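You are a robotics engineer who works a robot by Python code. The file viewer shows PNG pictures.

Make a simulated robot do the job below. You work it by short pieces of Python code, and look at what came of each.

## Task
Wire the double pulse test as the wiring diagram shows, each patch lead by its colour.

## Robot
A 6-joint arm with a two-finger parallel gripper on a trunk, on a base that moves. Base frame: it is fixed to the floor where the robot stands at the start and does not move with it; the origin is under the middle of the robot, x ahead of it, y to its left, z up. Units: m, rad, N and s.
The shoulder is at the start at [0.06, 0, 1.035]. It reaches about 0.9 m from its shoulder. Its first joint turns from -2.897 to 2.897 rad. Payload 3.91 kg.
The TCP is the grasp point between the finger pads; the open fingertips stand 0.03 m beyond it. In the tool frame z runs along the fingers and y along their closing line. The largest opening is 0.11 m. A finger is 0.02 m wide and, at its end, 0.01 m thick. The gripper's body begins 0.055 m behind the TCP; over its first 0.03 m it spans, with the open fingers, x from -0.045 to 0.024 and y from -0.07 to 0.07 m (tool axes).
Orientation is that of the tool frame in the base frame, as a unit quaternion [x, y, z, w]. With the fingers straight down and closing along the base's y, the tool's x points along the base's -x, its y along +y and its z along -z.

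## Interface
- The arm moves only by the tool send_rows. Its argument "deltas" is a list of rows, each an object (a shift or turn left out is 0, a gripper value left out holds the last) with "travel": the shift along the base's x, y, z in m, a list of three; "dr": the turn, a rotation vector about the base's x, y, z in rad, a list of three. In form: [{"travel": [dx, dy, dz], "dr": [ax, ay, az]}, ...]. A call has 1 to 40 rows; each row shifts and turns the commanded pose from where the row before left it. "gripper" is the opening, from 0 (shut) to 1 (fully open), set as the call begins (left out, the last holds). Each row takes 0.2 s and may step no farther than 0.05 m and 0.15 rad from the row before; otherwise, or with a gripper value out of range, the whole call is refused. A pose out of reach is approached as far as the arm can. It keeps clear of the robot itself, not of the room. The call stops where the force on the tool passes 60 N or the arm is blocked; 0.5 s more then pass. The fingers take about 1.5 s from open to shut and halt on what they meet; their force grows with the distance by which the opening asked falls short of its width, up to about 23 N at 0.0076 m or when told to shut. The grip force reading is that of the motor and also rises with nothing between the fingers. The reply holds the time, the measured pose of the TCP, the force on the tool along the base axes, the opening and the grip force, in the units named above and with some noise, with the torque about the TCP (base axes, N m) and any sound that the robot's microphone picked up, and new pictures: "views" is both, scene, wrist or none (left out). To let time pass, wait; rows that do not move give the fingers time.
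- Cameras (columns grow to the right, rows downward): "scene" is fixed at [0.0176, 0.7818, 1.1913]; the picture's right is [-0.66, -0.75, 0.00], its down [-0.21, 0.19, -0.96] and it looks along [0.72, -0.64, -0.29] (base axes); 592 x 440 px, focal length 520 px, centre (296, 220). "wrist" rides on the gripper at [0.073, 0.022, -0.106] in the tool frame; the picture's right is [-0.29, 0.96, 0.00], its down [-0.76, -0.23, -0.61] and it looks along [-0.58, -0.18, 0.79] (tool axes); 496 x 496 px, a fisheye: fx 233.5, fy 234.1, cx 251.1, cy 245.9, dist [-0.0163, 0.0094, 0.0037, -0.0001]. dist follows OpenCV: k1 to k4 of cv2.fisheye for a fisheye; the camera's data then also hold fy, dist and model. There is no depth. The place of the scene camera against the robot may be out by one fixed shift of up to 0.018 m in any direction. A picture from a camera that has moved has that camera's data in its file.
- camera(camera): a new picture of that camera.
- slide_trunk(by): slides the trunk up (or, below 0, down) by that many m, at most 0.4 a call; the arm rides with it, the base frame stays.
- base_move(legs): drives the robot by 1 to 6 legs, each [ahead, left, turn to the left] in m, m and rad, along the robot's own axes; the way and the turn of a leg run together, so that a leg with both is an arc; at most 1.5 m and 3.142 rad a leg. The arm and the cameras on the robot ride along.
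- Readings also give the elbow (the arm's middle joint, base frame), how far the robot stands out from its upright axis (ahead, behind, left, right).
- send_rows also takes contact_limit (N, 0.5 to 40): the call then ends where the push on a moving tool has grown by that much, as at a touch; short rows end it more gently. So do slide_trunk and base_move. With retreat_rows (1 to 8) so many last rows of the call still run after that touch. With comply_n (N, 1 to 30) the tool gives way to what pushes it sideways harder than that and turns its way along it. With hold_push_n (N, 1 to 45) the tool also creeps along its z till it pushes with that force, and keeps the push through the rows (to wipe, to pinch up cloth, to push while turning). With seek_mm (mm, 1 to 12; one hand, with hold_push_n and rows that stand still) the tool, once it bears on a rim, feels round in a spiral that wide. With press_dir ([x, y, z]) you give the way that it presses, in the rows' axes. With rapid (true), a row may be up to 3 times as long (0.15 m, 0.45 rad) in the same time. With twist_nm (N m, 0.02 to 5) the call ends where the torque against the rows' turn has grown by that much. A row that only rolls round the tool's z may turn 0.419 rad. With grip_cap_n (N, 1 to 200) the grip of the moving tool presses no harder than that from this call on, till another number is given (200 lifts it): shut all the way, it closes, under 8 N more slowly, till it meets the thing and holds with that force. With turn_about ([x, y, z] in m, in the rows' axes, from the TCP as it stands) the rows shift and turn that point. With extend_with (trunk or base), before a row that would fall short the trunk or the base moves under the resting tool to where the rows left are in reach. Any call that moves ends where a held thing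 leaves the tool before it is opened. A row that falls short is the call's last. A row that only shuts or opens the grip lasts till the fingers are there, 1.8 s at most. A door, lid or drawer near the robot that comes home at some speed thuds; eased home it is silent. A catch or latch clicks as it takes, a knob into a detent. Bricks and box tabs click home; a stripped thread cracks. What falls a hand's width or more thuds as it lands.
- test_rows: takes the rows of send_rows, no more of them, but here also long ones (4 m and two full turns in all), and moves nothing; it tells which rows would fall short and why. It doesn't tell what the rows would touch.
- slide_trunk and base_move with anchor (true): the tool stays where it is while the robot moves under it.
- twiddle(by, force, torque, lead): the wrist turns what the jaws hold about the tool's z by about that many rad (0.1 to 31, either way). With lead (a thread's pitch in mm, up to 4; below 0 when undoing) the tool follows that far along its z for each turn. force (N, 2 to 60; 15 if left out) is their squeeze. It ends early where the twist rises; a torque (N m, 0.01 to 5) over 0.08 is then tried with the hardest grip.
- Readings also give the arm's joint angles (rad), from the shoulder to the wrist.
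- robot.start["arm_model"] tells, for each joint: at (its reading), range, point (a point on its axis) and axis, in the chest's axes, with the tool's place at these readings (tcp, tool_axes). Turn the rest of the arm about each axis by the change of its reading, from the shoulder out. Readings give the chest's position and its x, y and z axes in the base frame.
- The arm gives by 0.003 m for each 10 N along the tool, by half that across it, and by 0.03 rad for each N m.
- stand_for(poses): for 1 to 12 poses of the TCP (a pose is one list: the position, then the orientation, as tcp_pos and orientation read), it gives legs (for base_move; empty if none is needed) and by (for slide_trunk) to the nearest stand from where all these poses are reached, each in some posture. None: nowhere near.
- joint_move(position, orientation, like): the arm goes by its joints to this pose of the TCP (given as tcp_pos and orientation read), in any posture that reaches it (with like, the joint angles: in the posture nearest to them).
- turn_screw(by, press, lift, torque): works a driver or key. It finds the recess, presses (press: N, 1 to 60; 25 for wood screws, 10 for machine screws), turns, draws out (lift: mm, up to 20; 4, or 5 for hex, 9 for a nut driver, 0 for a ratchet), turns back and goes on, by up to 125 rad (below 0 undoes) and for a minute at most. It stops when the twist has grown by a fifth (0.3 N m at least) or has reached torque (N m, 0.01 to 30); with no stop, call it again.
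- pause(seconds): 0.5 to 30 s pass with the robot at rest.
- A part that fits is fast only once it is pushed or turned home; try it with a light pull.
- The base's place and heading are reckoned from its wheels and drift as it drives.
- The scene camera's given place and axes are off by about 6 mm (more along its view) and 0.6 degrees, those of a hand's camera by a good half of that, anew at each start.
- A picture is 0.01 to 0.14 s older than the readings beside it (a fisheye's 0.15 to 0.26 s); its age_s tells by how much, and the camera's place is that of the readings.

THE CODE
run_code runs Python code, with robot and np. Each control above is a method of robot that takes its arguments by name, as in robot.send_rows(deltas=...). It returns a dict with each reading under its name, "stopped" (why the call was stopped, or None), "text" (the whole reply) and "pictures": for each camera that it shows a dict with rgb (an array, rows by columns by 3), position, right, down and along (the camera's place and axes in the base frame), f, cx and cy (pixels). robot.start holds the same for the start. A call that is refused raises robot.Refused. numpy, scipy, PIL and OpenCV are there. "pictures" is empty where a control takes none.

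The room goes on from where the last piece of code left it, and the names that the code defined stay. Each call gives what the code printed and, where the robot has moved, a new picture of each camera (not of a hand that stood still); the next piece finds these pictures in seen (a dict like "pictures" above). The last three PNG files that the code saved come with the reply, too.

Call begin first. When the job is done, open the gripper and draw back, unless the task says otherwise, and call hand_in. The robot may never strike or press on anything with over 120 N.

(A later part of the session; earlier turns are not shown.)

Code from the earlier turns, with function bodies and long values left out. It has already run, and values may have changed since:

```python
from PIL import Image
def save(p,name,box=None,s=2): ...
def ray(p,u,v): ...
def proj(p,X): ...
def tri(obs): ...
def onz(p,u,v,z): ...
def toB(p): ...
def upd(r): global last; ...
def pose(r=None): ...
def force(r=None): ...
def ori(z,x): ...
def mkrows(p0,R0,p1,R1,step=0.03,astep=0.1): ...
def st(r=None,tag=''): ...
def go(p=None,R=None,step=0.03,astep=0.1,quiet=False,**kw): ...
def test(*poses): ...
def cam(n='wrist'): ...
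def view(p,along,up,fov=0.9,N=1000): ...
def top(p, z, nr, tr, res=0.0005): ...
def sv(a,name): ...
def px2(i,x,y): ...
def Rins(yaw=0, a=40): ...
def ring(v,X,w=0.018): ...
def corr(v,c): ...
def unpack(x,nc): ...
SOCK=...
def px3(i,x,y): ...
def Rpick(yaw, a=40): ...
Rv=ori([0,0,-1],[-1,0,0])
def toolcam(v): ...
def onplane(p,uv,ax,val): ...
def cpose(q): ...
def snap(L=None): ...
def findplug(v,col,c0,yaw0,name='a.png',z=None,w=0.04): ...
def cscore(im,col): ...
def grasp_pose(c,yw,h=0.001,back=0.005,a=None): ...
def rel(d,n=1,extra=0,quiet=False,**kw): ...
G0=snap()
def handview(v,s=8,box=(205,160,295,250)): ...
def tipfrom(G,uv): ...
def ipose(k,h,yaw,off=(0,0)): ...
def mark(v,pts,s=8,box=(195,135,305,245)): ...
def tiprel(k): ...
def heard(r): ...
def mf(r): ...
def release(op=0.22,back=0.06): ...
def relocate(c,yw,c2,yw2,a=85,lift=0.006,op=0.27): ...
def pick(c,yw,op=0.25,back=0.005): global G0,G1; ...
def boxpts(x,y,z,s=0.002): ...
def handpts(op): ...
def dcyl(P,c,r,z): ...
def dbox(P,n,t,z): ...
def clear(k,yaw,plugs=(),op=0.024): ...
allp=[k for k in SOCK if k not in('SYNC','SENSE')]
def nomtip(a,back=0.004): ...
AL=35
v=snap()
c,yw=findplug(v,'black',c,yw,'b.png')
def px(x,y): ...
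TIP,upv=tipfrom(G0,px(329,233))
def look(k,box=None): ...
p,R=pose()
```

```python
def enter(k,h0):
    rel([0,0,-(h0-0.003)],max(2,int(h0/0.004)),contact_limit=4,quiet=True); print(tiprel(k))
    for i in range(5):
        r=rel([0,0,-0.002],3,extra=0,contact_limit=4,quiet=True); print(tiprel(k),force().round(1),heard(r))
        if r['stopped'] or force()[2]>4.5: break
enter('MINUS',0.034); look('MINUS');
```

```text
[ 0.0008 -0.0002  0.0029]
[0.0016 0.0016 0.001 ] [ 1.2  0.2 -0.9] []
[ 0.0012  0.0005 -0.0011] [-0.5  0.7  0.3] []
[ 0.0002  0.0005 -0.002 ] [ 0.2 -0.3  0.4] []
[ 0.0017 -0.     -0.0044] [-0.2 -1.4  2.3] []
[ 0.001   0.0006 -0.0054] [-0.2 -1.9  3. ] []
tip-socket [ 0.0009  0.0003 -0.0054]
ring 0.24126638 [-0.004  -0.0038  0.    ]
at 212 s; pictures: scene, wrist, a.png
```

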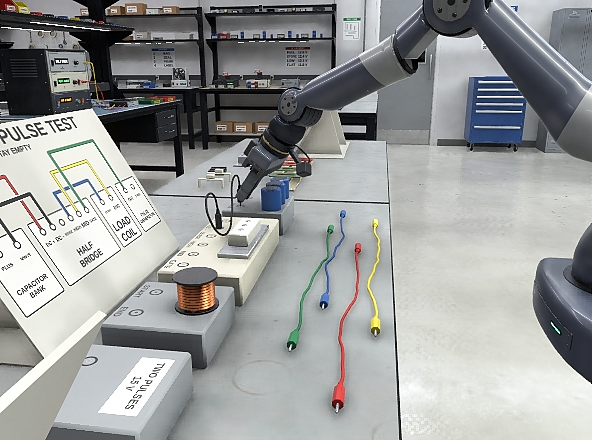

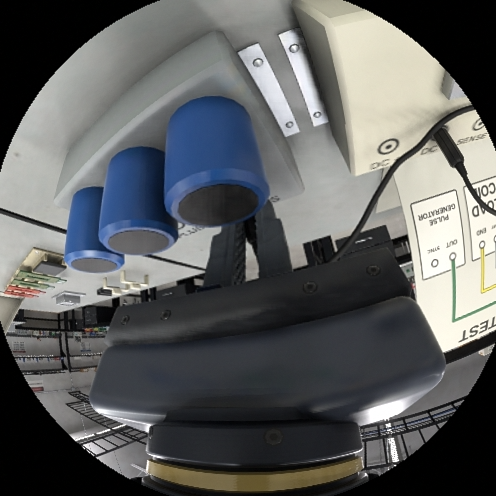

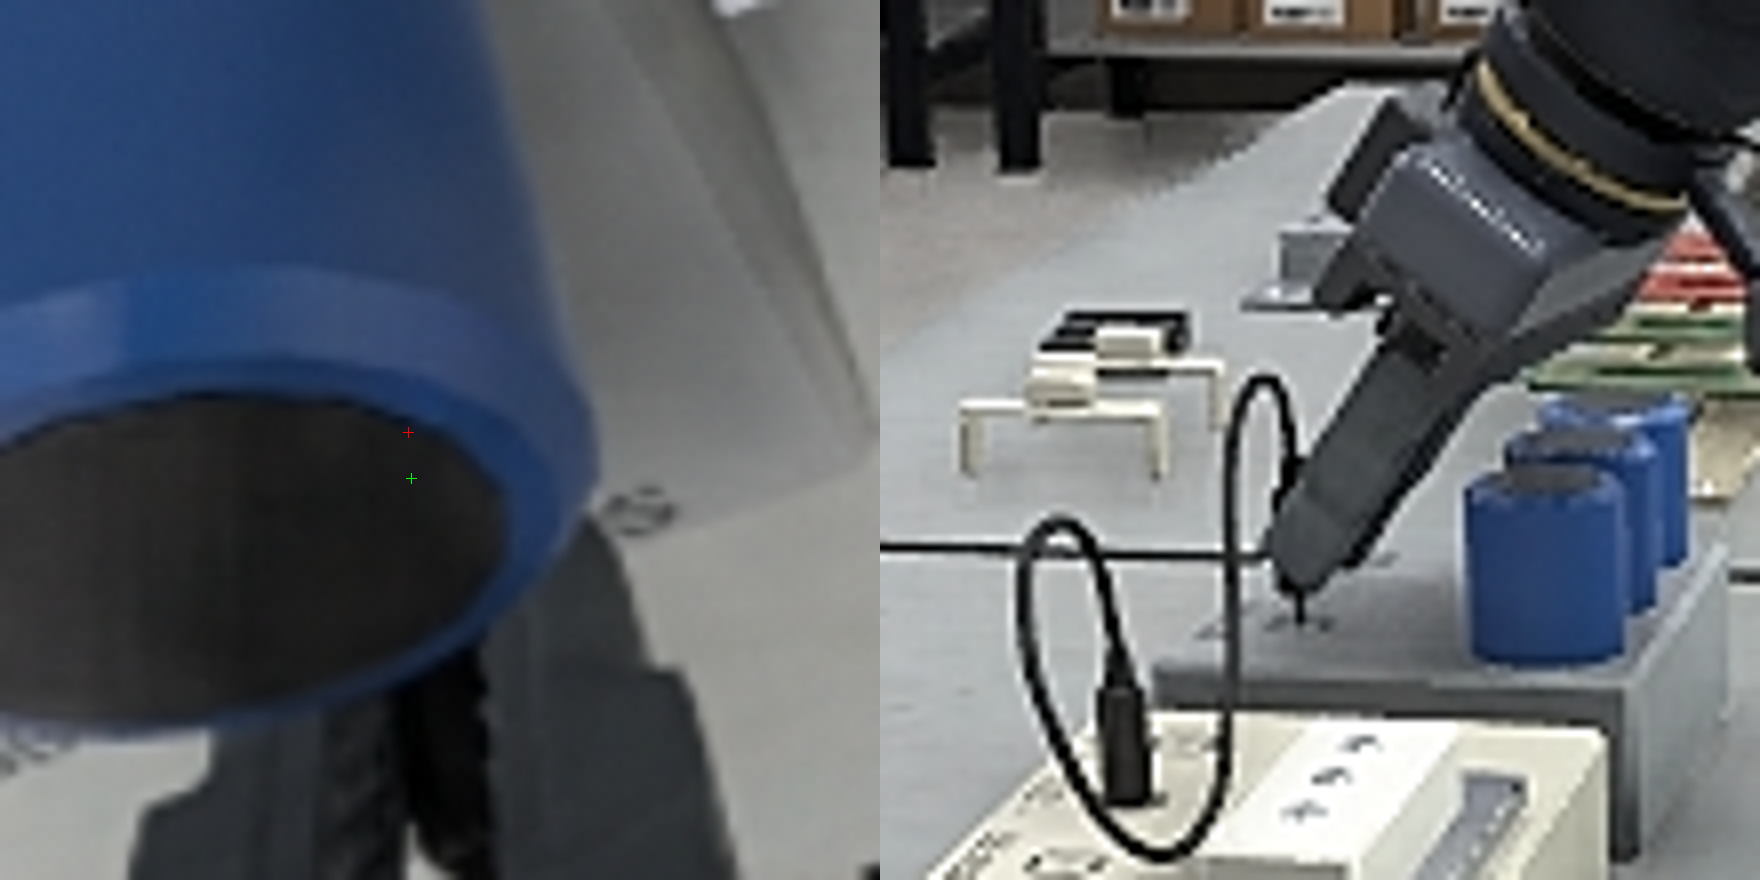

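```python
def home(k,fmax=20):
    snapd=False
    for i in range(22):
        r=rel([0,0,-0.0012],1,extra=2,quiet=True); F=mf(r); d=tiprel(k); print(d,F,heard(r))
        snapd=snapd or bool(heard(r))
        if r['stopped'] or F[2]>fmax or (snapd and F[2]>14) or d[2]<-0.0175: break
    if not snapd: print('NO SNAP'); return False
    z0=tiprel(k)[2]
    rel([0,0,0.004],2,extra=1,quiet=True)
    for i in range(12):
        r=rel([0,0,0.001],1,extra=3,quiet=True); F=mf(r)
        if F[2]<-1.5 or tiprel(k)[2]>z0+0.0015: break
    print('pull',tiprel(k),F,heard(r)); ok=F[2]<-1.5
    rel([0,0,-0.0012],1,extra=1,quiet=True)
    return ok
ok=home('MINUS'); look('MINUS');
```

```text
[ 0.0016  0.0006 -0.0068] [0.7 0.7 2.8] []
[ 0.0015 -0.0009 -0.0079] [1.5 0.4 2.8] []
[ 0.0003  0.0004 -0.0085] [0.2 0.3 4.6] []
[ 0.0003  0.0004 -0.0087] [0.  0.4 5. ] []
[ 0.0005  0.0005 -0.01  ] [-0.4  1.3  6.2] []
[ 0.0006  0.0004 -0.0105] [-1.   0.7  7.7] []
[ 0.002  -0.0008 -0.01  ] [-0.9  1.1  8.8] []
[ 0.002  -0.0008 -0.0105] [-1.2  0.6 10.9] []
[ 0.001  -0.0011 -0.0119] [-1.1  1.  11.3] []
[ 0.0006  0.0002 -0.0142] [-0.4  0.5  9. ] ['heard: snap']
[ 0.0014  0.0002 -0.0145] [-0.5  0.6  9. ] []
[ 0.0013  0.0004 -0.0146] [-1.2  0.3 10.5] []
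[ 0.0014  0.0003 -0.0146] [-1.5  0.9 12.7] []
[ 0.0014  0.0002 -0.0146] [-1.9  1.  15.1] []
pull [ 0.0012  0.0002 -0.0145] [-0.1  0.6 -2.2] []
tip-socket [ 0.0009 -0.0003 -0.0139]
ring 0.08400148 [0.004 0.004 0.   ]
at 229 s; pictures: scene, wrist, a.png
```

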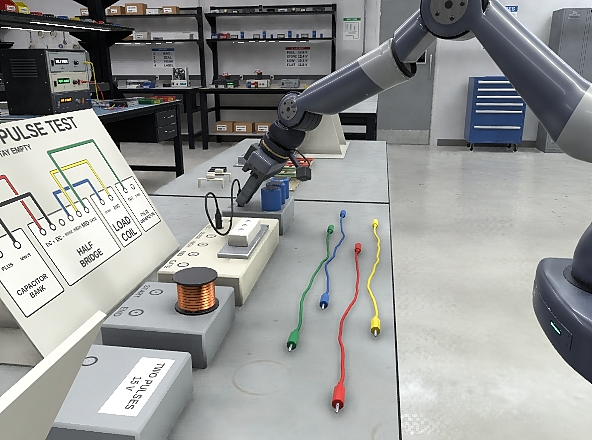

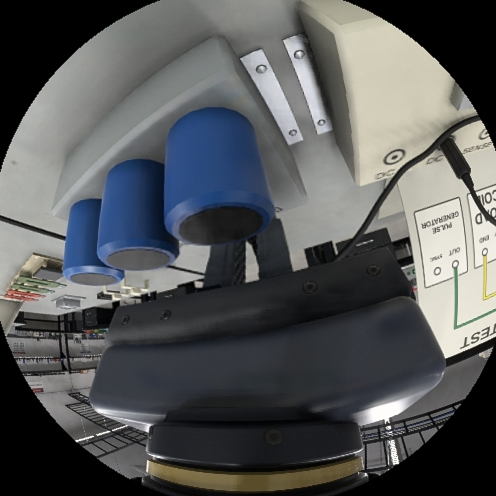

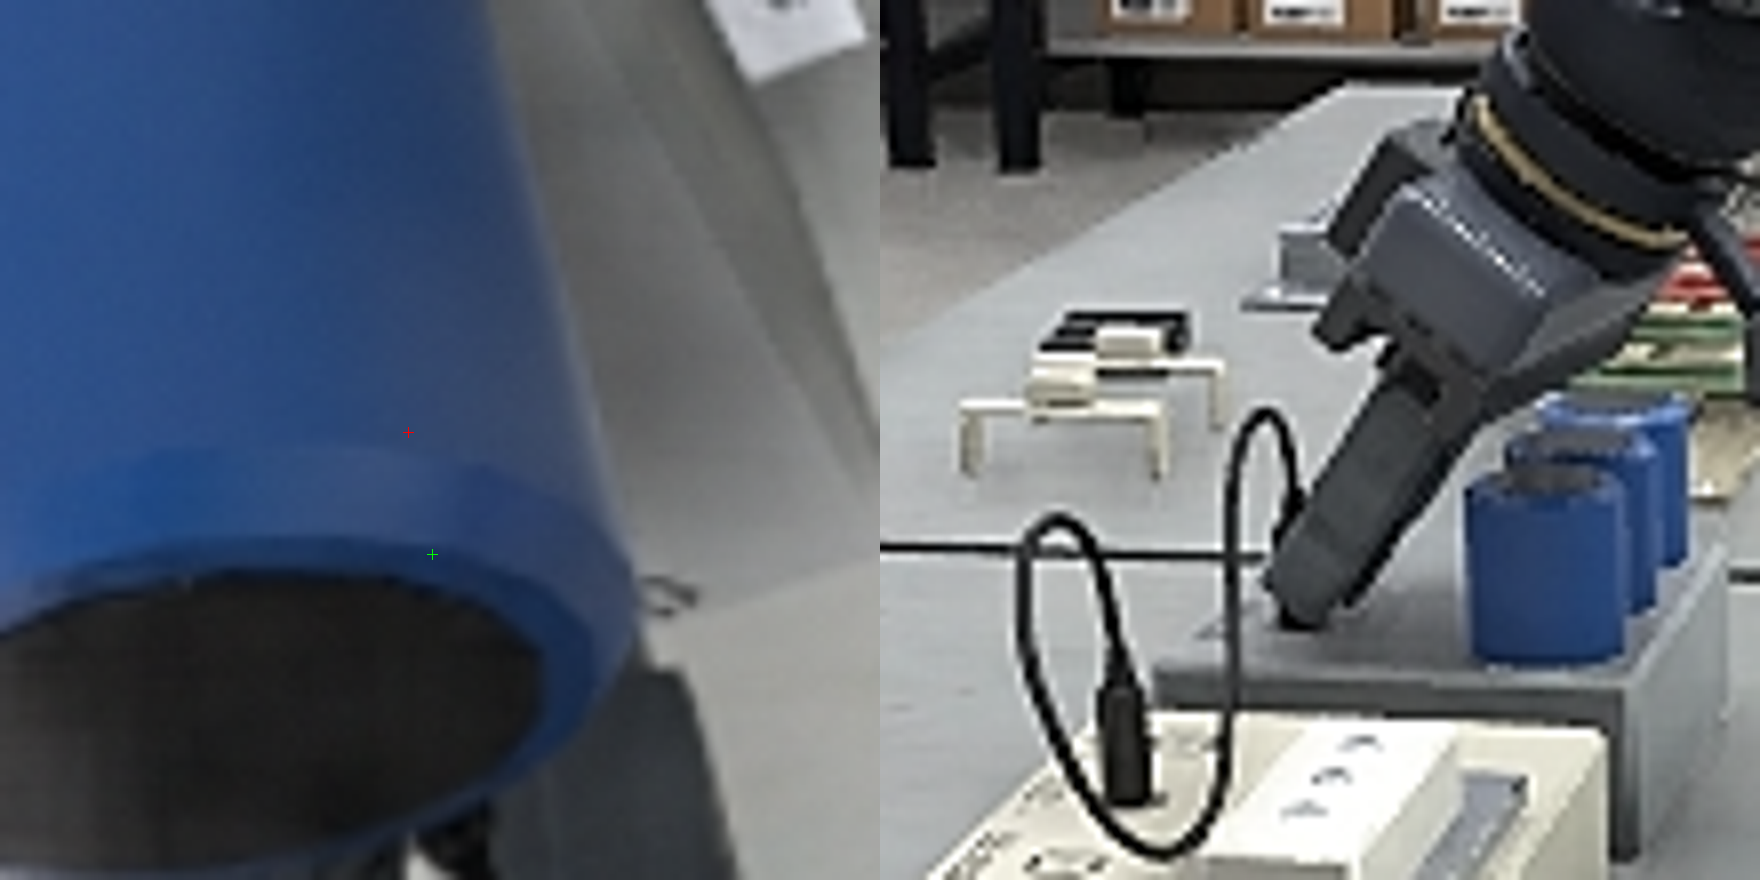

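```python
release(0.2)
rel([-0.02,0,0.04],3)
go([0.78,-0.38,1.05],ori([0.3,0,-1],[-1,0,0]))
v=snap(); sv(top(v,0.892,(0.66,0.92),(-0.6,-0.15),0.0003),'a.png')
save(cam('scene'),'b.png',(130,130,400,340),5)
```

```text
p [ 0.7444 -0.4643  0.9733] z [ 0.557 -0.118 -0.822] x [-0.807  0.159 -0.569] F [-0.4  0.1  0.3] open 0.0221 gf 0.1 q [ 0.4   0.82  0.    1.18  0.23  0.57 -0.38] 
 p [ 0.7234 -0.4641  1.0139] z [ 0.557 -0.118 -0.822] x [-0.807  0.159 -0.569] F [-0.1 -0.3  0.7] open 0.0221 gf 0.0 q [ 0.42  0.72  0.    1.22  0.22  0.62 -0.38] 
 p [ 0.7817 -0.3782  1.0491] z [ 0.286  0.    -0.958] x [-0.958  0.002 -0.286] F [ 0.4 -0.2 -0.1] open 0.0221 gf 0.0 q [ 0.25  0.91  0.    0.67  0.08  1.28 -0.27]
at 236 s; pictures: scene, wrist, a.png, b.png
```

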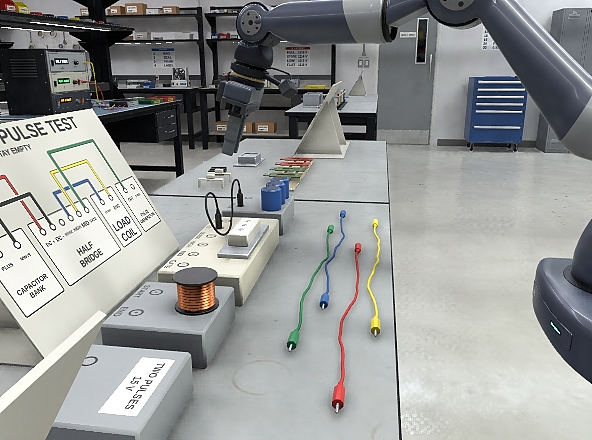

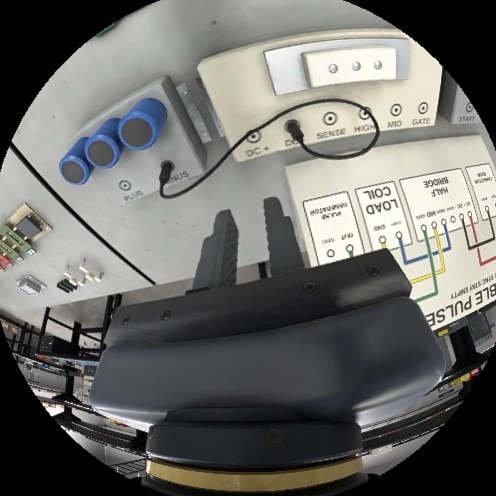

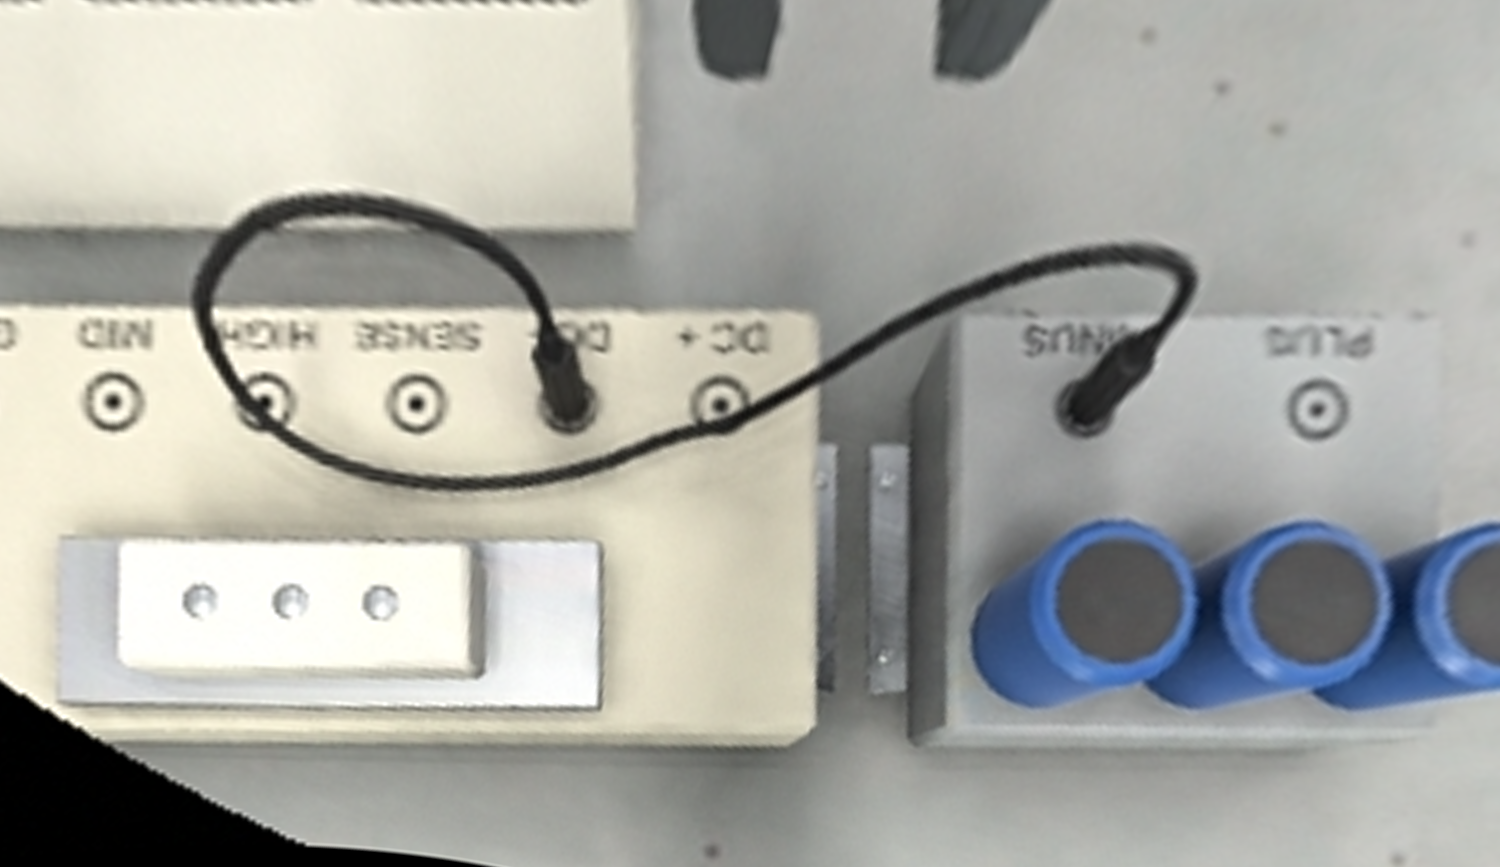

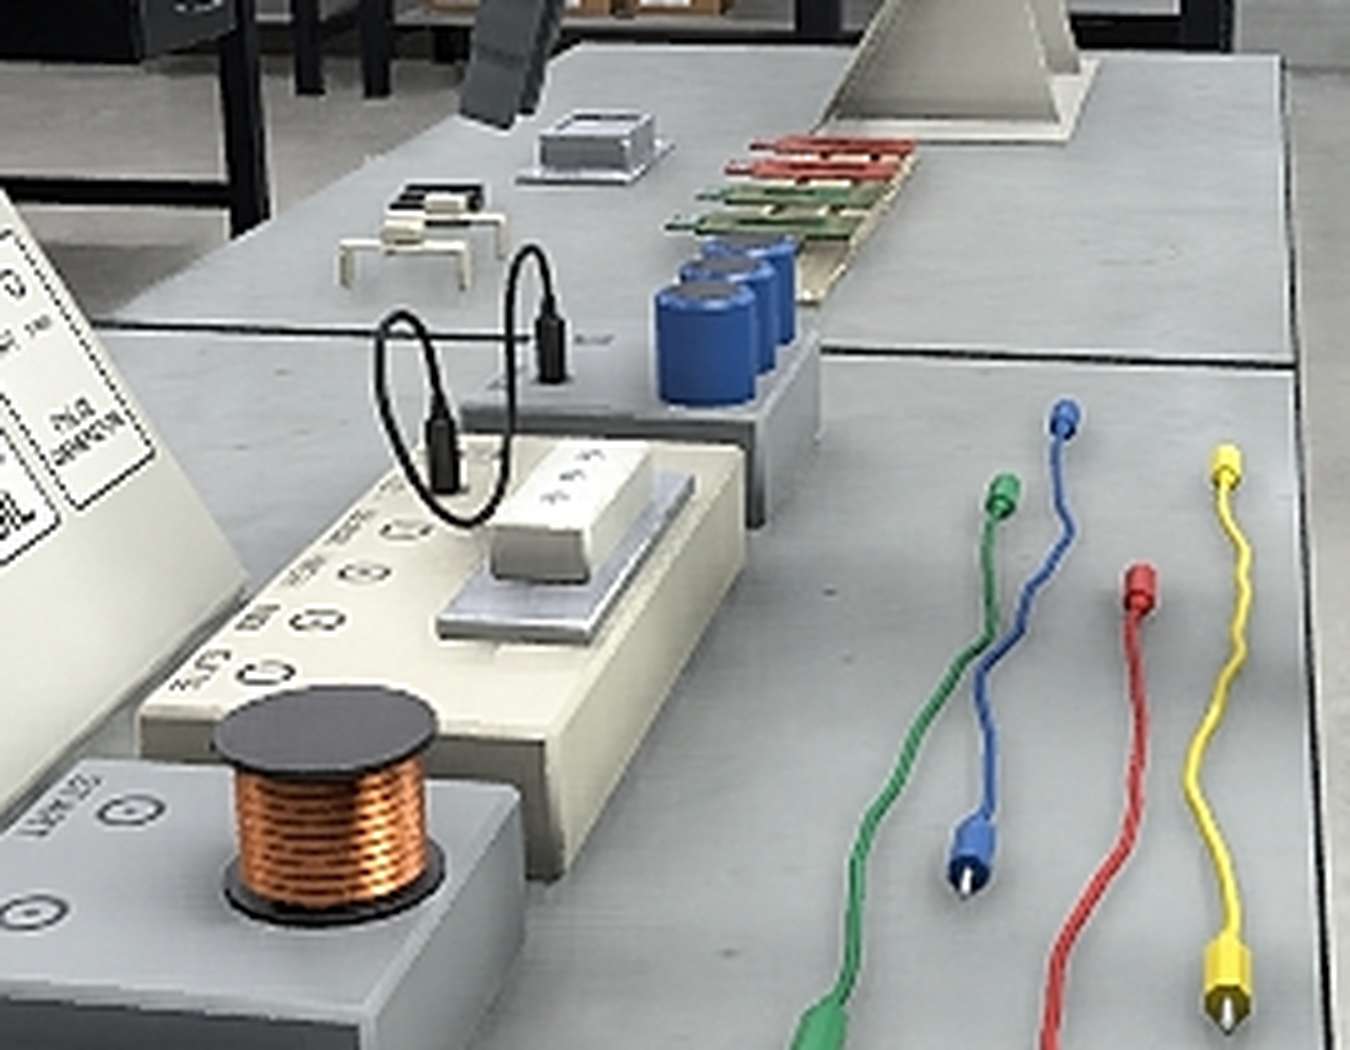

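```python
def hover(col,c0,yw0,h=0.045):
    p,R=grasp_pose(c0,yw0,h,0.0035); p0,_=pose()
    go([p[0],p[1],max(p[2]+0.07,1.0)],R,gripper=0.3,quiet=True); go(p,R)
    v=snap(); return findplug(v,col,c0,yw0,'b.png')
go([0.62,-0.2,1.05],Rv)
c,yw=hover('green',[0.61,-0.016],np.pi/2)
```

```text
p [ 0.6172 -0.2023  1.0486] z [ 0.003  0.003 -1.   ] x [-1.     0.006 -0.003] F [-0.1 -0.   0.9] open 0.0221 gf 0.1 q [-0.06  0.54  0.    1.27  0.    1.33  0.04] 
 p [ 0.6076 -0.0373  0.9092] z [ 0.002  0.821 -0.571] x [0.    0.571 0.821] F [-0.  -0.2  0.1] open 0.033 gf 0.1 q [-0.05  0.88  0.    1.5   1.14  1.12  0.87] 
green centre [ 0.6086 -0.0133] yaw deg 89.4 cost 26.2
at 245 s; pictures: scene, wrist, b.png
```

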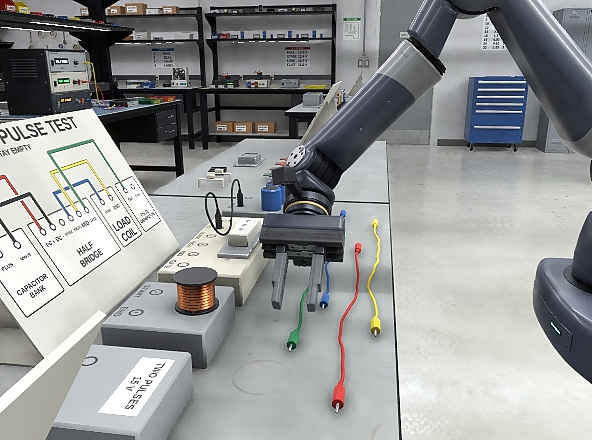

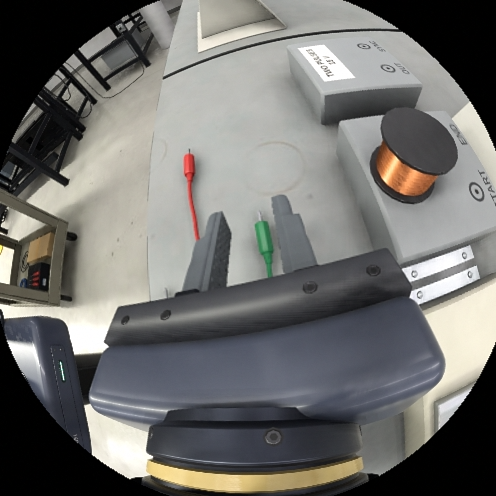

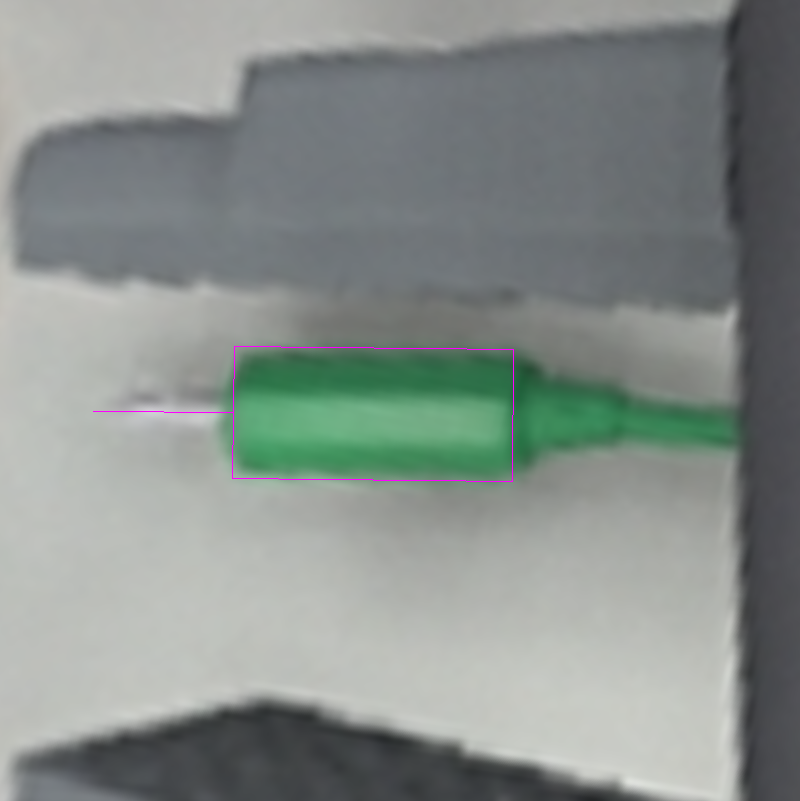

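```python
pick(c,yw,back=0.005)
```

```text
p [ 0.6076 -0.0369  0.8659] z [ 0.002  0.819 -0.574] x [0.012 0.574 0.819] F [-0.4  0.7 -0.4] open 0.0268 gf 0.0 q [-0.05  0.97  0.    1.5   1.19  1.08  0.79] STOP:stopped in row 11: the force on the tool changed by as much as was asked; the commanded pose now lies on the row's line, as far along as the tool got
corner [ 0.6075 -0.018   0.8405]
 p [ 0.6078 -0.0374  0.8662] z [ 0.002  0.818 -0.575] x [0.015 0.574 0.818] F [ 0.6 -0.1 -0.4] open 0.0111 gf 23.2 q [-0.05  0.97  0.    1.5   1.18  1.08  0.8 ] 
 p [ 0.6066 -0.038   0.9009] z [ 0.002  0.818 -0.575] x [0.015 0.574 0.818] F [ 0.1 -0.2  0.4] open 0.0111 gf 23.0 q [-0.05  0.89  0.    1.51  1.15  1.11  0.87]
at 254 s; pictures: scene, wrist, a.png
```

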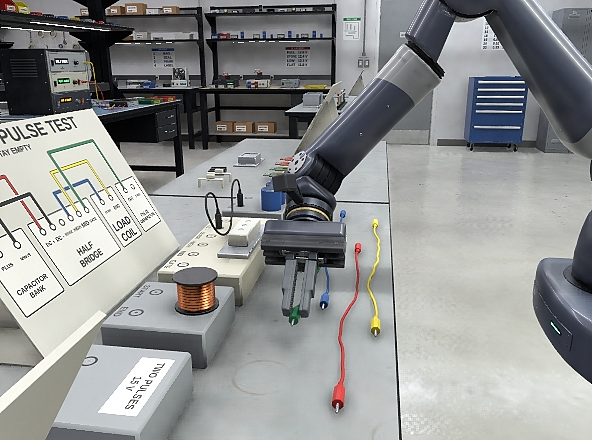

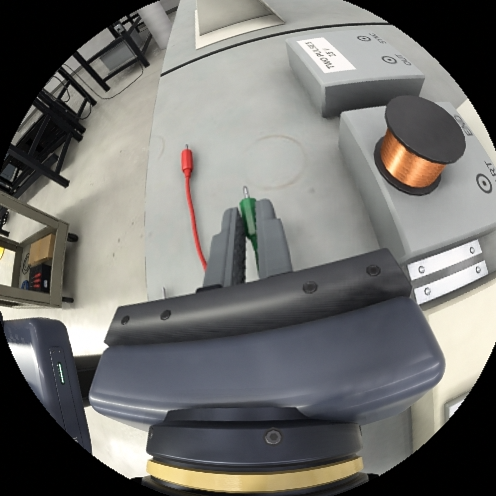

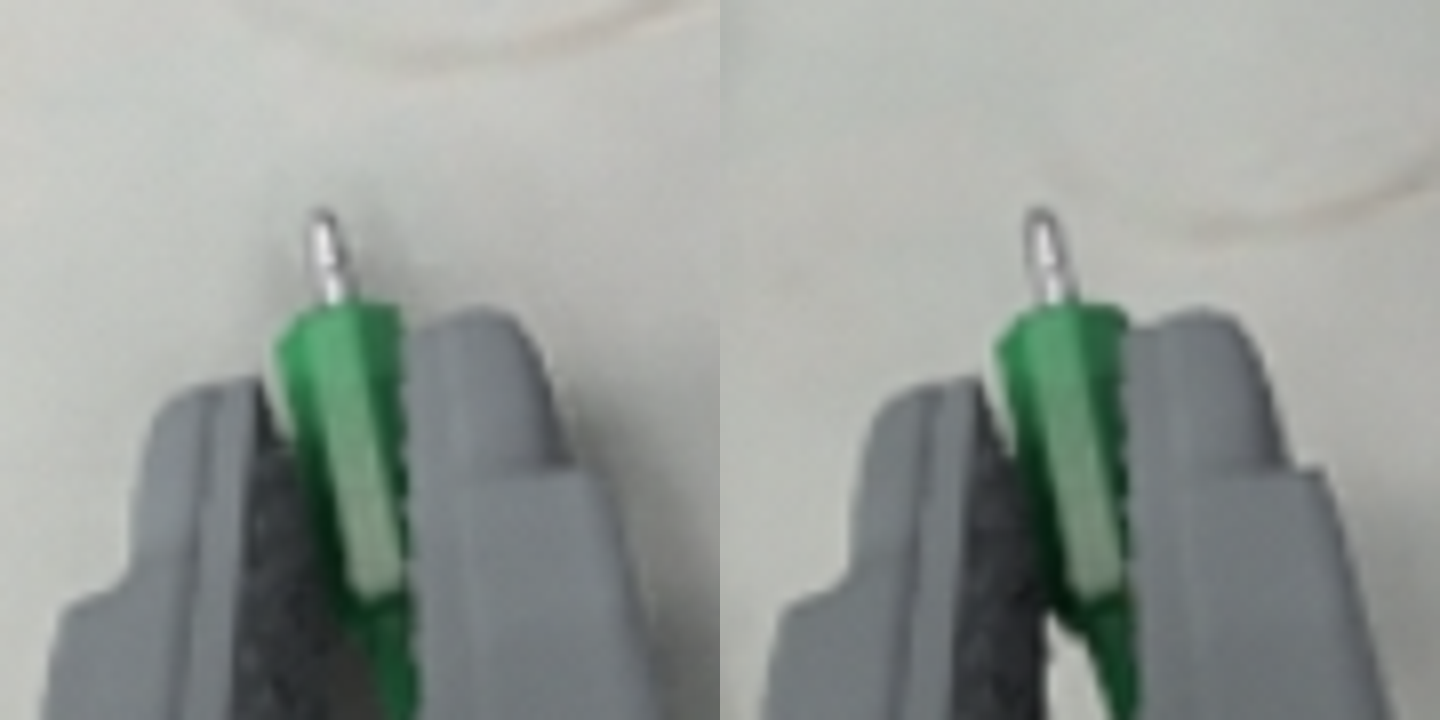

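```python
TIP,upv=tipfrom(G0,px(320,207)); print(TIP,upv,nomtip(35,0.005))
p,R=pose()
go([0.61,-0.15,0.97],R,step=0.02)
go([0.66,-0.15,0.99],Rins(-0.3,AL),step=0.02)
go(*ipose('GATE',0.05,-0.3,(-0.03,0)),step=0.015)
go(*ipose('GATE',0.015,-0.3),step=0.008)
look('GATE');
```

```text
[ 0.0133 -0.0003  0.0538] [ 0.8187 -0.0099 -0.5741] [0.0138 0.     0.0536]
 p [ 0.6098 -0.1498  0.9699] z [ 0.002  0.818 -0.575] x [0.015 0.574 0.818] F [-0.2  0.3  0.1] open 0.0111 gf 22.9 q [0.18 0.78 0.   1.45 0.97 1.35 0.94] 
 p [ 0.6599 -0.1481  0.9904] z [ 0.554 -0.161 -0.817] x [-0.782  0.236 -0.577] F [-0.2 -1.  -0.3] open 0.011 gf 22.8 q [-0.27  0.52  0.    1.62 -0.61  0.54  1.  ] 
 p [ 0.7504 -0.1281  0.9929] z [ 0.545 -0.175 -0.82 ] x [-0.785  0.237 -0.572] F [ 0.7 -0.9  0.3] open 0.011 gf 23.1 q [-0.26  0.74  0.    1.25 -0.5   0.68  0.87] 
 p [ 0.7794 -0.1314  0.9564] z [ 0.549 -0.17  -0.818] x [-0.781  0.244 -0.575] F [-1.1  0.4 -0.4] open 0.011 gf 22.9 q [-0.25  0.85  0.    1.17 -0.51  0.64  0.87] 
tip-socket [-0.0008 -0.0014  0.0147]
ring 0.86272573 [0.0012 0.0008 0.    ]
at 265 s; pictures: scene, wrist, a.png
```

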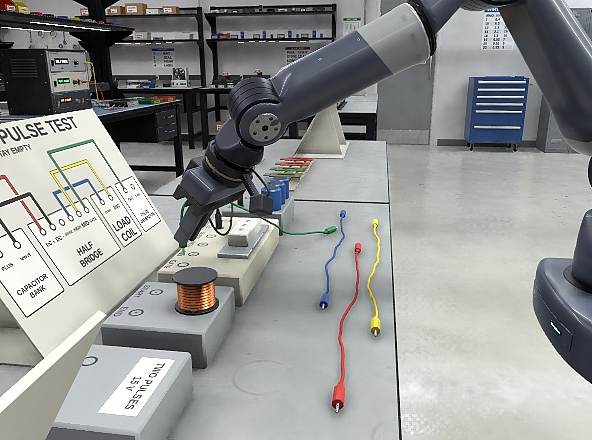

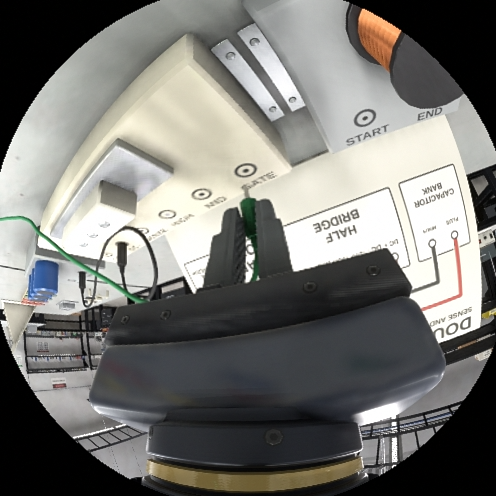

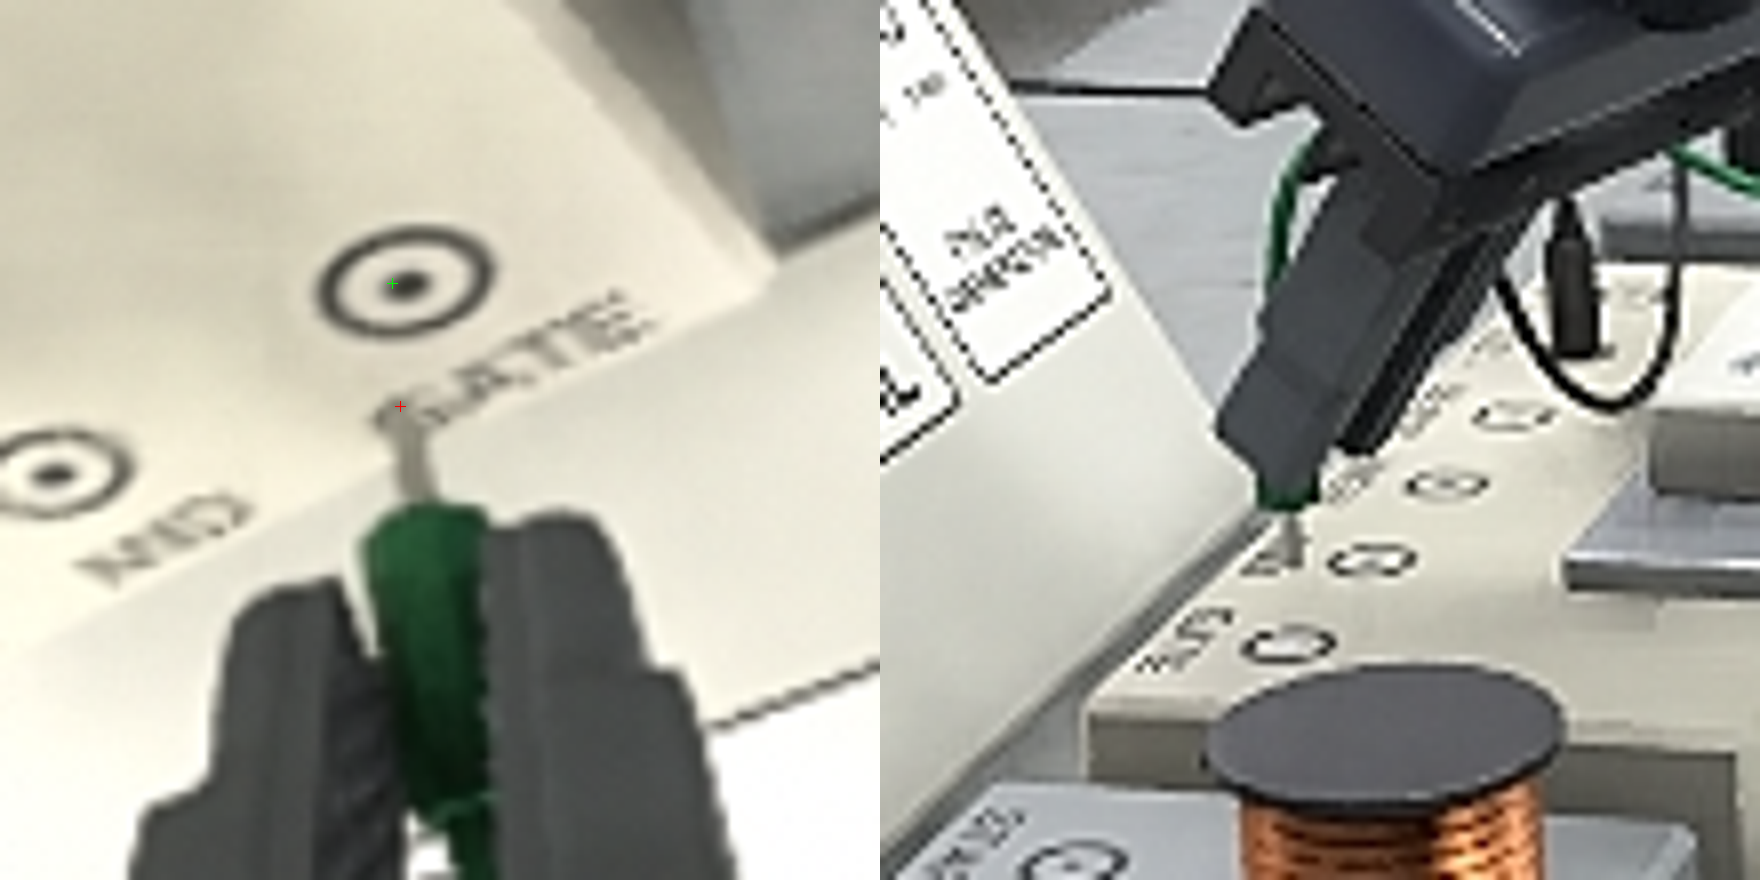

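```python
def err(k):
    v=snap(); p,R=v['tcp']; tp=p+R@TIP-SOCK[k]; o=ring(v,SOCK[k],0.015)
    e=-tp.copy(); e[2]=0
    if o is not None and o[1]>0.55:
        d=o[2]-SOCK[k]; h=R[:,2].copy(); h[2]=0; h/=np.linalg.norm(h)
        e+=d-0.4*h*(h@d)
    print('err',e,'h',tp[2].round(4),'ringscore',None if o is None else round(float(o[1]),2))
    return e,tp[2]
def align(k,n=3,tol=0.0007):
    for i in range(n):
        e,h=err(k)
        if np.linalg.norm(e)<tol: break
        rel(e*0.8,1,quiet=True)
    return h
h=align('GATE'); look('GATE');
```

```text
err [0.0015 0.0019 0.    ] h 0.0146 ringscore 0.87
err [-0.0003  0.0007  0.    ] h 0.0141 ringscore 0.86
err [-0.0006  0.0002  0.    ] h 0.0138 ringscore 0.87
tip-socket [0.0007 0.     0.0138]
ring 0.86704737 [0.0002 0.0002 0.    ]
at 268 s; pictures: scene, wrist, a.png
```

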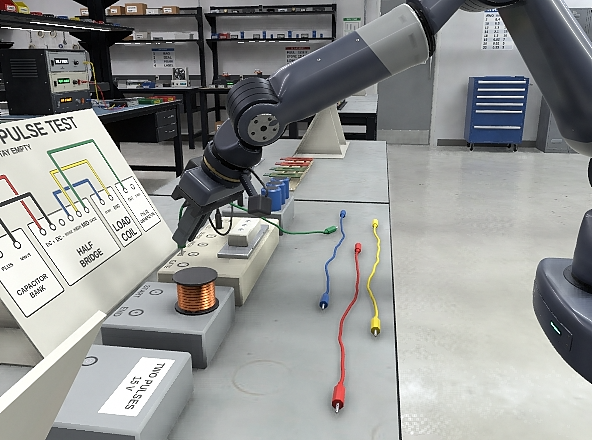

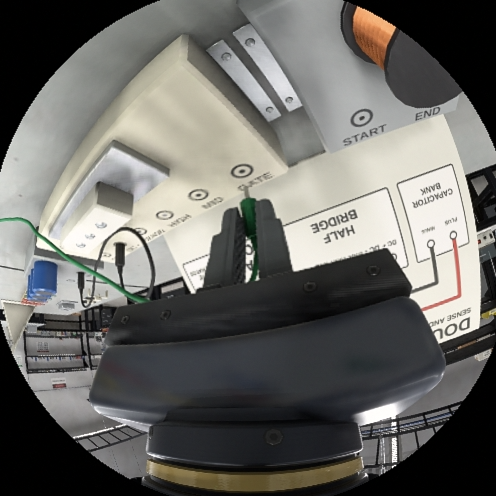

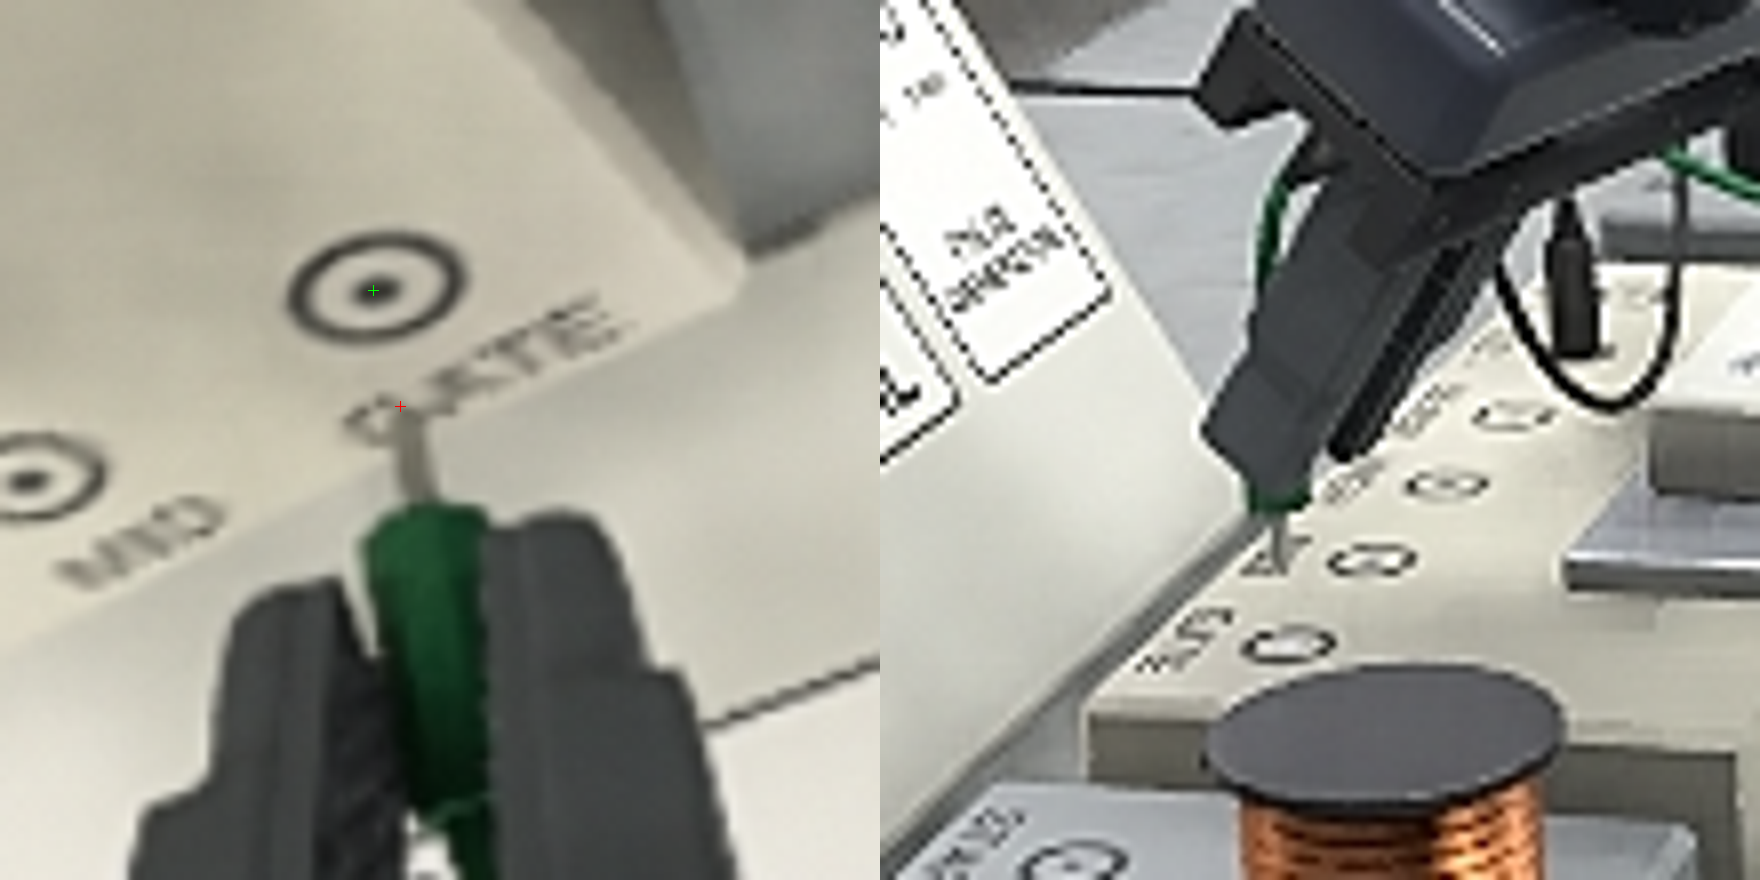

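```python
rel([-0.0005,0,0],1,quiet=True)
enter('GATE',h)
if tiprel('GATE')[2]<-0.0035: ok=home('GATE')
look('GATE');
```

```text
[0.0004 0.0004 0.0028]
[-0.0006 -0.0004  0.0015] [0.  0.4 0.4] []
[-0.      0.0004 -0.0001] [ 0.6  0.8 -0.4] []
[ 0.0001  0.0004 -0.0036] [ 0.9 -0.1 -0.1] []
[-0.0003  0.0001 -0.0039] [ 0.3 -1.9  2.7] []
[-0.      0.0002 -0.0048] [ 2.2 -0.4  3.4] []
[ 0.0004  0.0006 -0.0066] [ 2.6 -0.9  3.2] []
[ 0.0002  0.0002 -0.0082] [ 0.8 -1.7  2.6] []
[-0.0001 -0.     -0.0091] [ 1.8 -0.1  4.6] []
[ 0.0001  0.0001 -0.0094] [ 0.2 -1.1  5.3] []
[-0.001   0.0006 -0.009 ] [-0.5 -1.1  7.5] []
[-0.001   0.0006 -0.0095] [-0.4 -0.4  8.5] []
[ 0.0004 -0.0002 -0.0101] [-0.6 -2.1 10. ] []
[ 0.0003 -0.0003 -0.0103] [-0.6 -1.7 10.9] []
[ 0.0005  0.0004 -0.0128] [-0.8 -2.  10.6] []
[ 0.0001  0.0011 -0.0136] [-0.3 -2.   8.7] ['heard: snap']
[-0.     -0.0001 -0.0142] [-0.6 -0.3  9.7] []
[-0.0001 -0.0001 -0.0143] [-0.5 -2.2 12.7] []
[-0.0001 -0.0001 -0.0143] [-1.  -3.  14.5] []
pull [-0.0002 -0.0001 -0.0143] [ 2.7 -1.6 -2.2] []
tip-socket [ 0.0002 -0.0002 -0.0148]
ring 0.30306393 [0.0006 0.0002 0.    ]
at 289 s; pictures: scene, wrist, a.png
```

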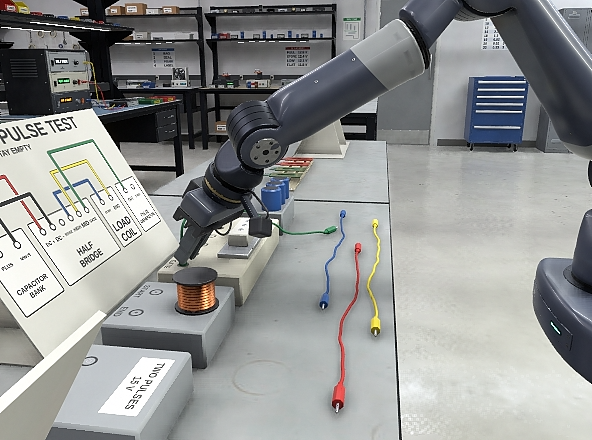

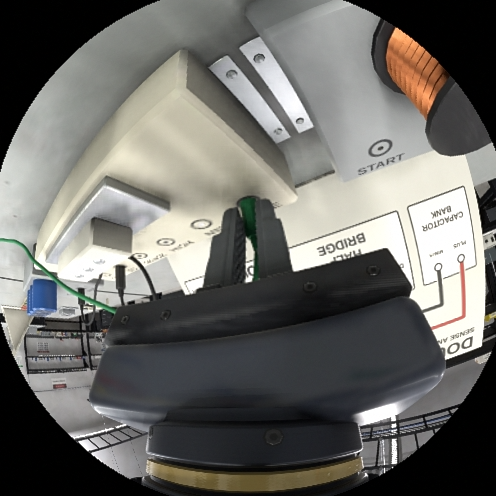

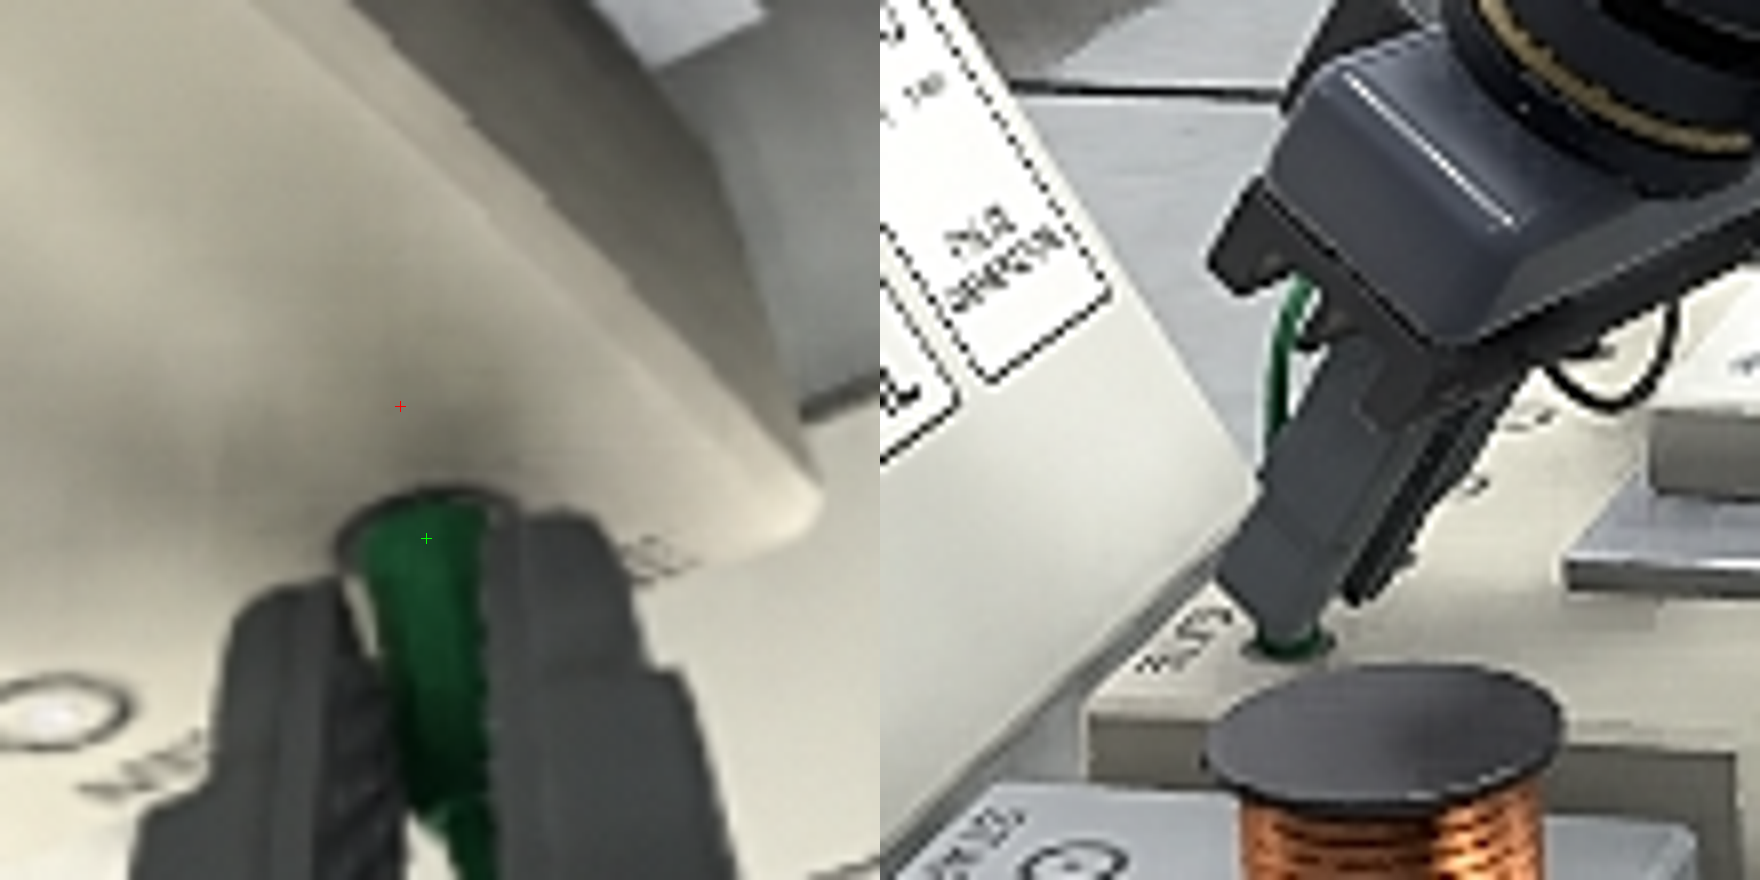

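```python
release(0.21)
rel([-0.04,0,0.05],3)
go([0.62,-0.42,1.02],Rpick(-np.pi/2,70),gripper=0.3)
v=snap(); sv(top(v,0.846,(0.46,0.76),(-0.68,-0.28),0.0003),'a.png')
save(cam('scene'),'b.png',(130,130,400,340),5)
```

```text
p [ 0.7471 -0.1188  0.9756] z [ 0.546 -0.17  -0.82 ] x [-0.782  0.249 -0.572] F [ 0.1 -0.6  0.1] open 0.023 gf 0.1 q [-0.28  0.76  0.    1.27 -0.53  0.65  0.92] 
 p [ 0.7066 -0.1188  1.0259] z [ 0.546 -0.169 -0.82 ] x [-0.782  0.247 -0.572] F [ 0.2  1.3 -0.7] open 0.023 gf 0.1 q [-0.3   0.6   0.    1.37 -0.51  0.71  0.91] 
 p [ 0.6203 -0.4208  1.02  ] z [-0.004 -0.338 -0.941] x [-0.    -0.941  0.338] F [-0.2 -1.   0. ] open 0.0329 gf 0.1 q [ 0.25  0.63  0.    1.25 -0.36  1.19 -1.71]
at 300 s; pictures: scene, wrist, a.png, b.png
```

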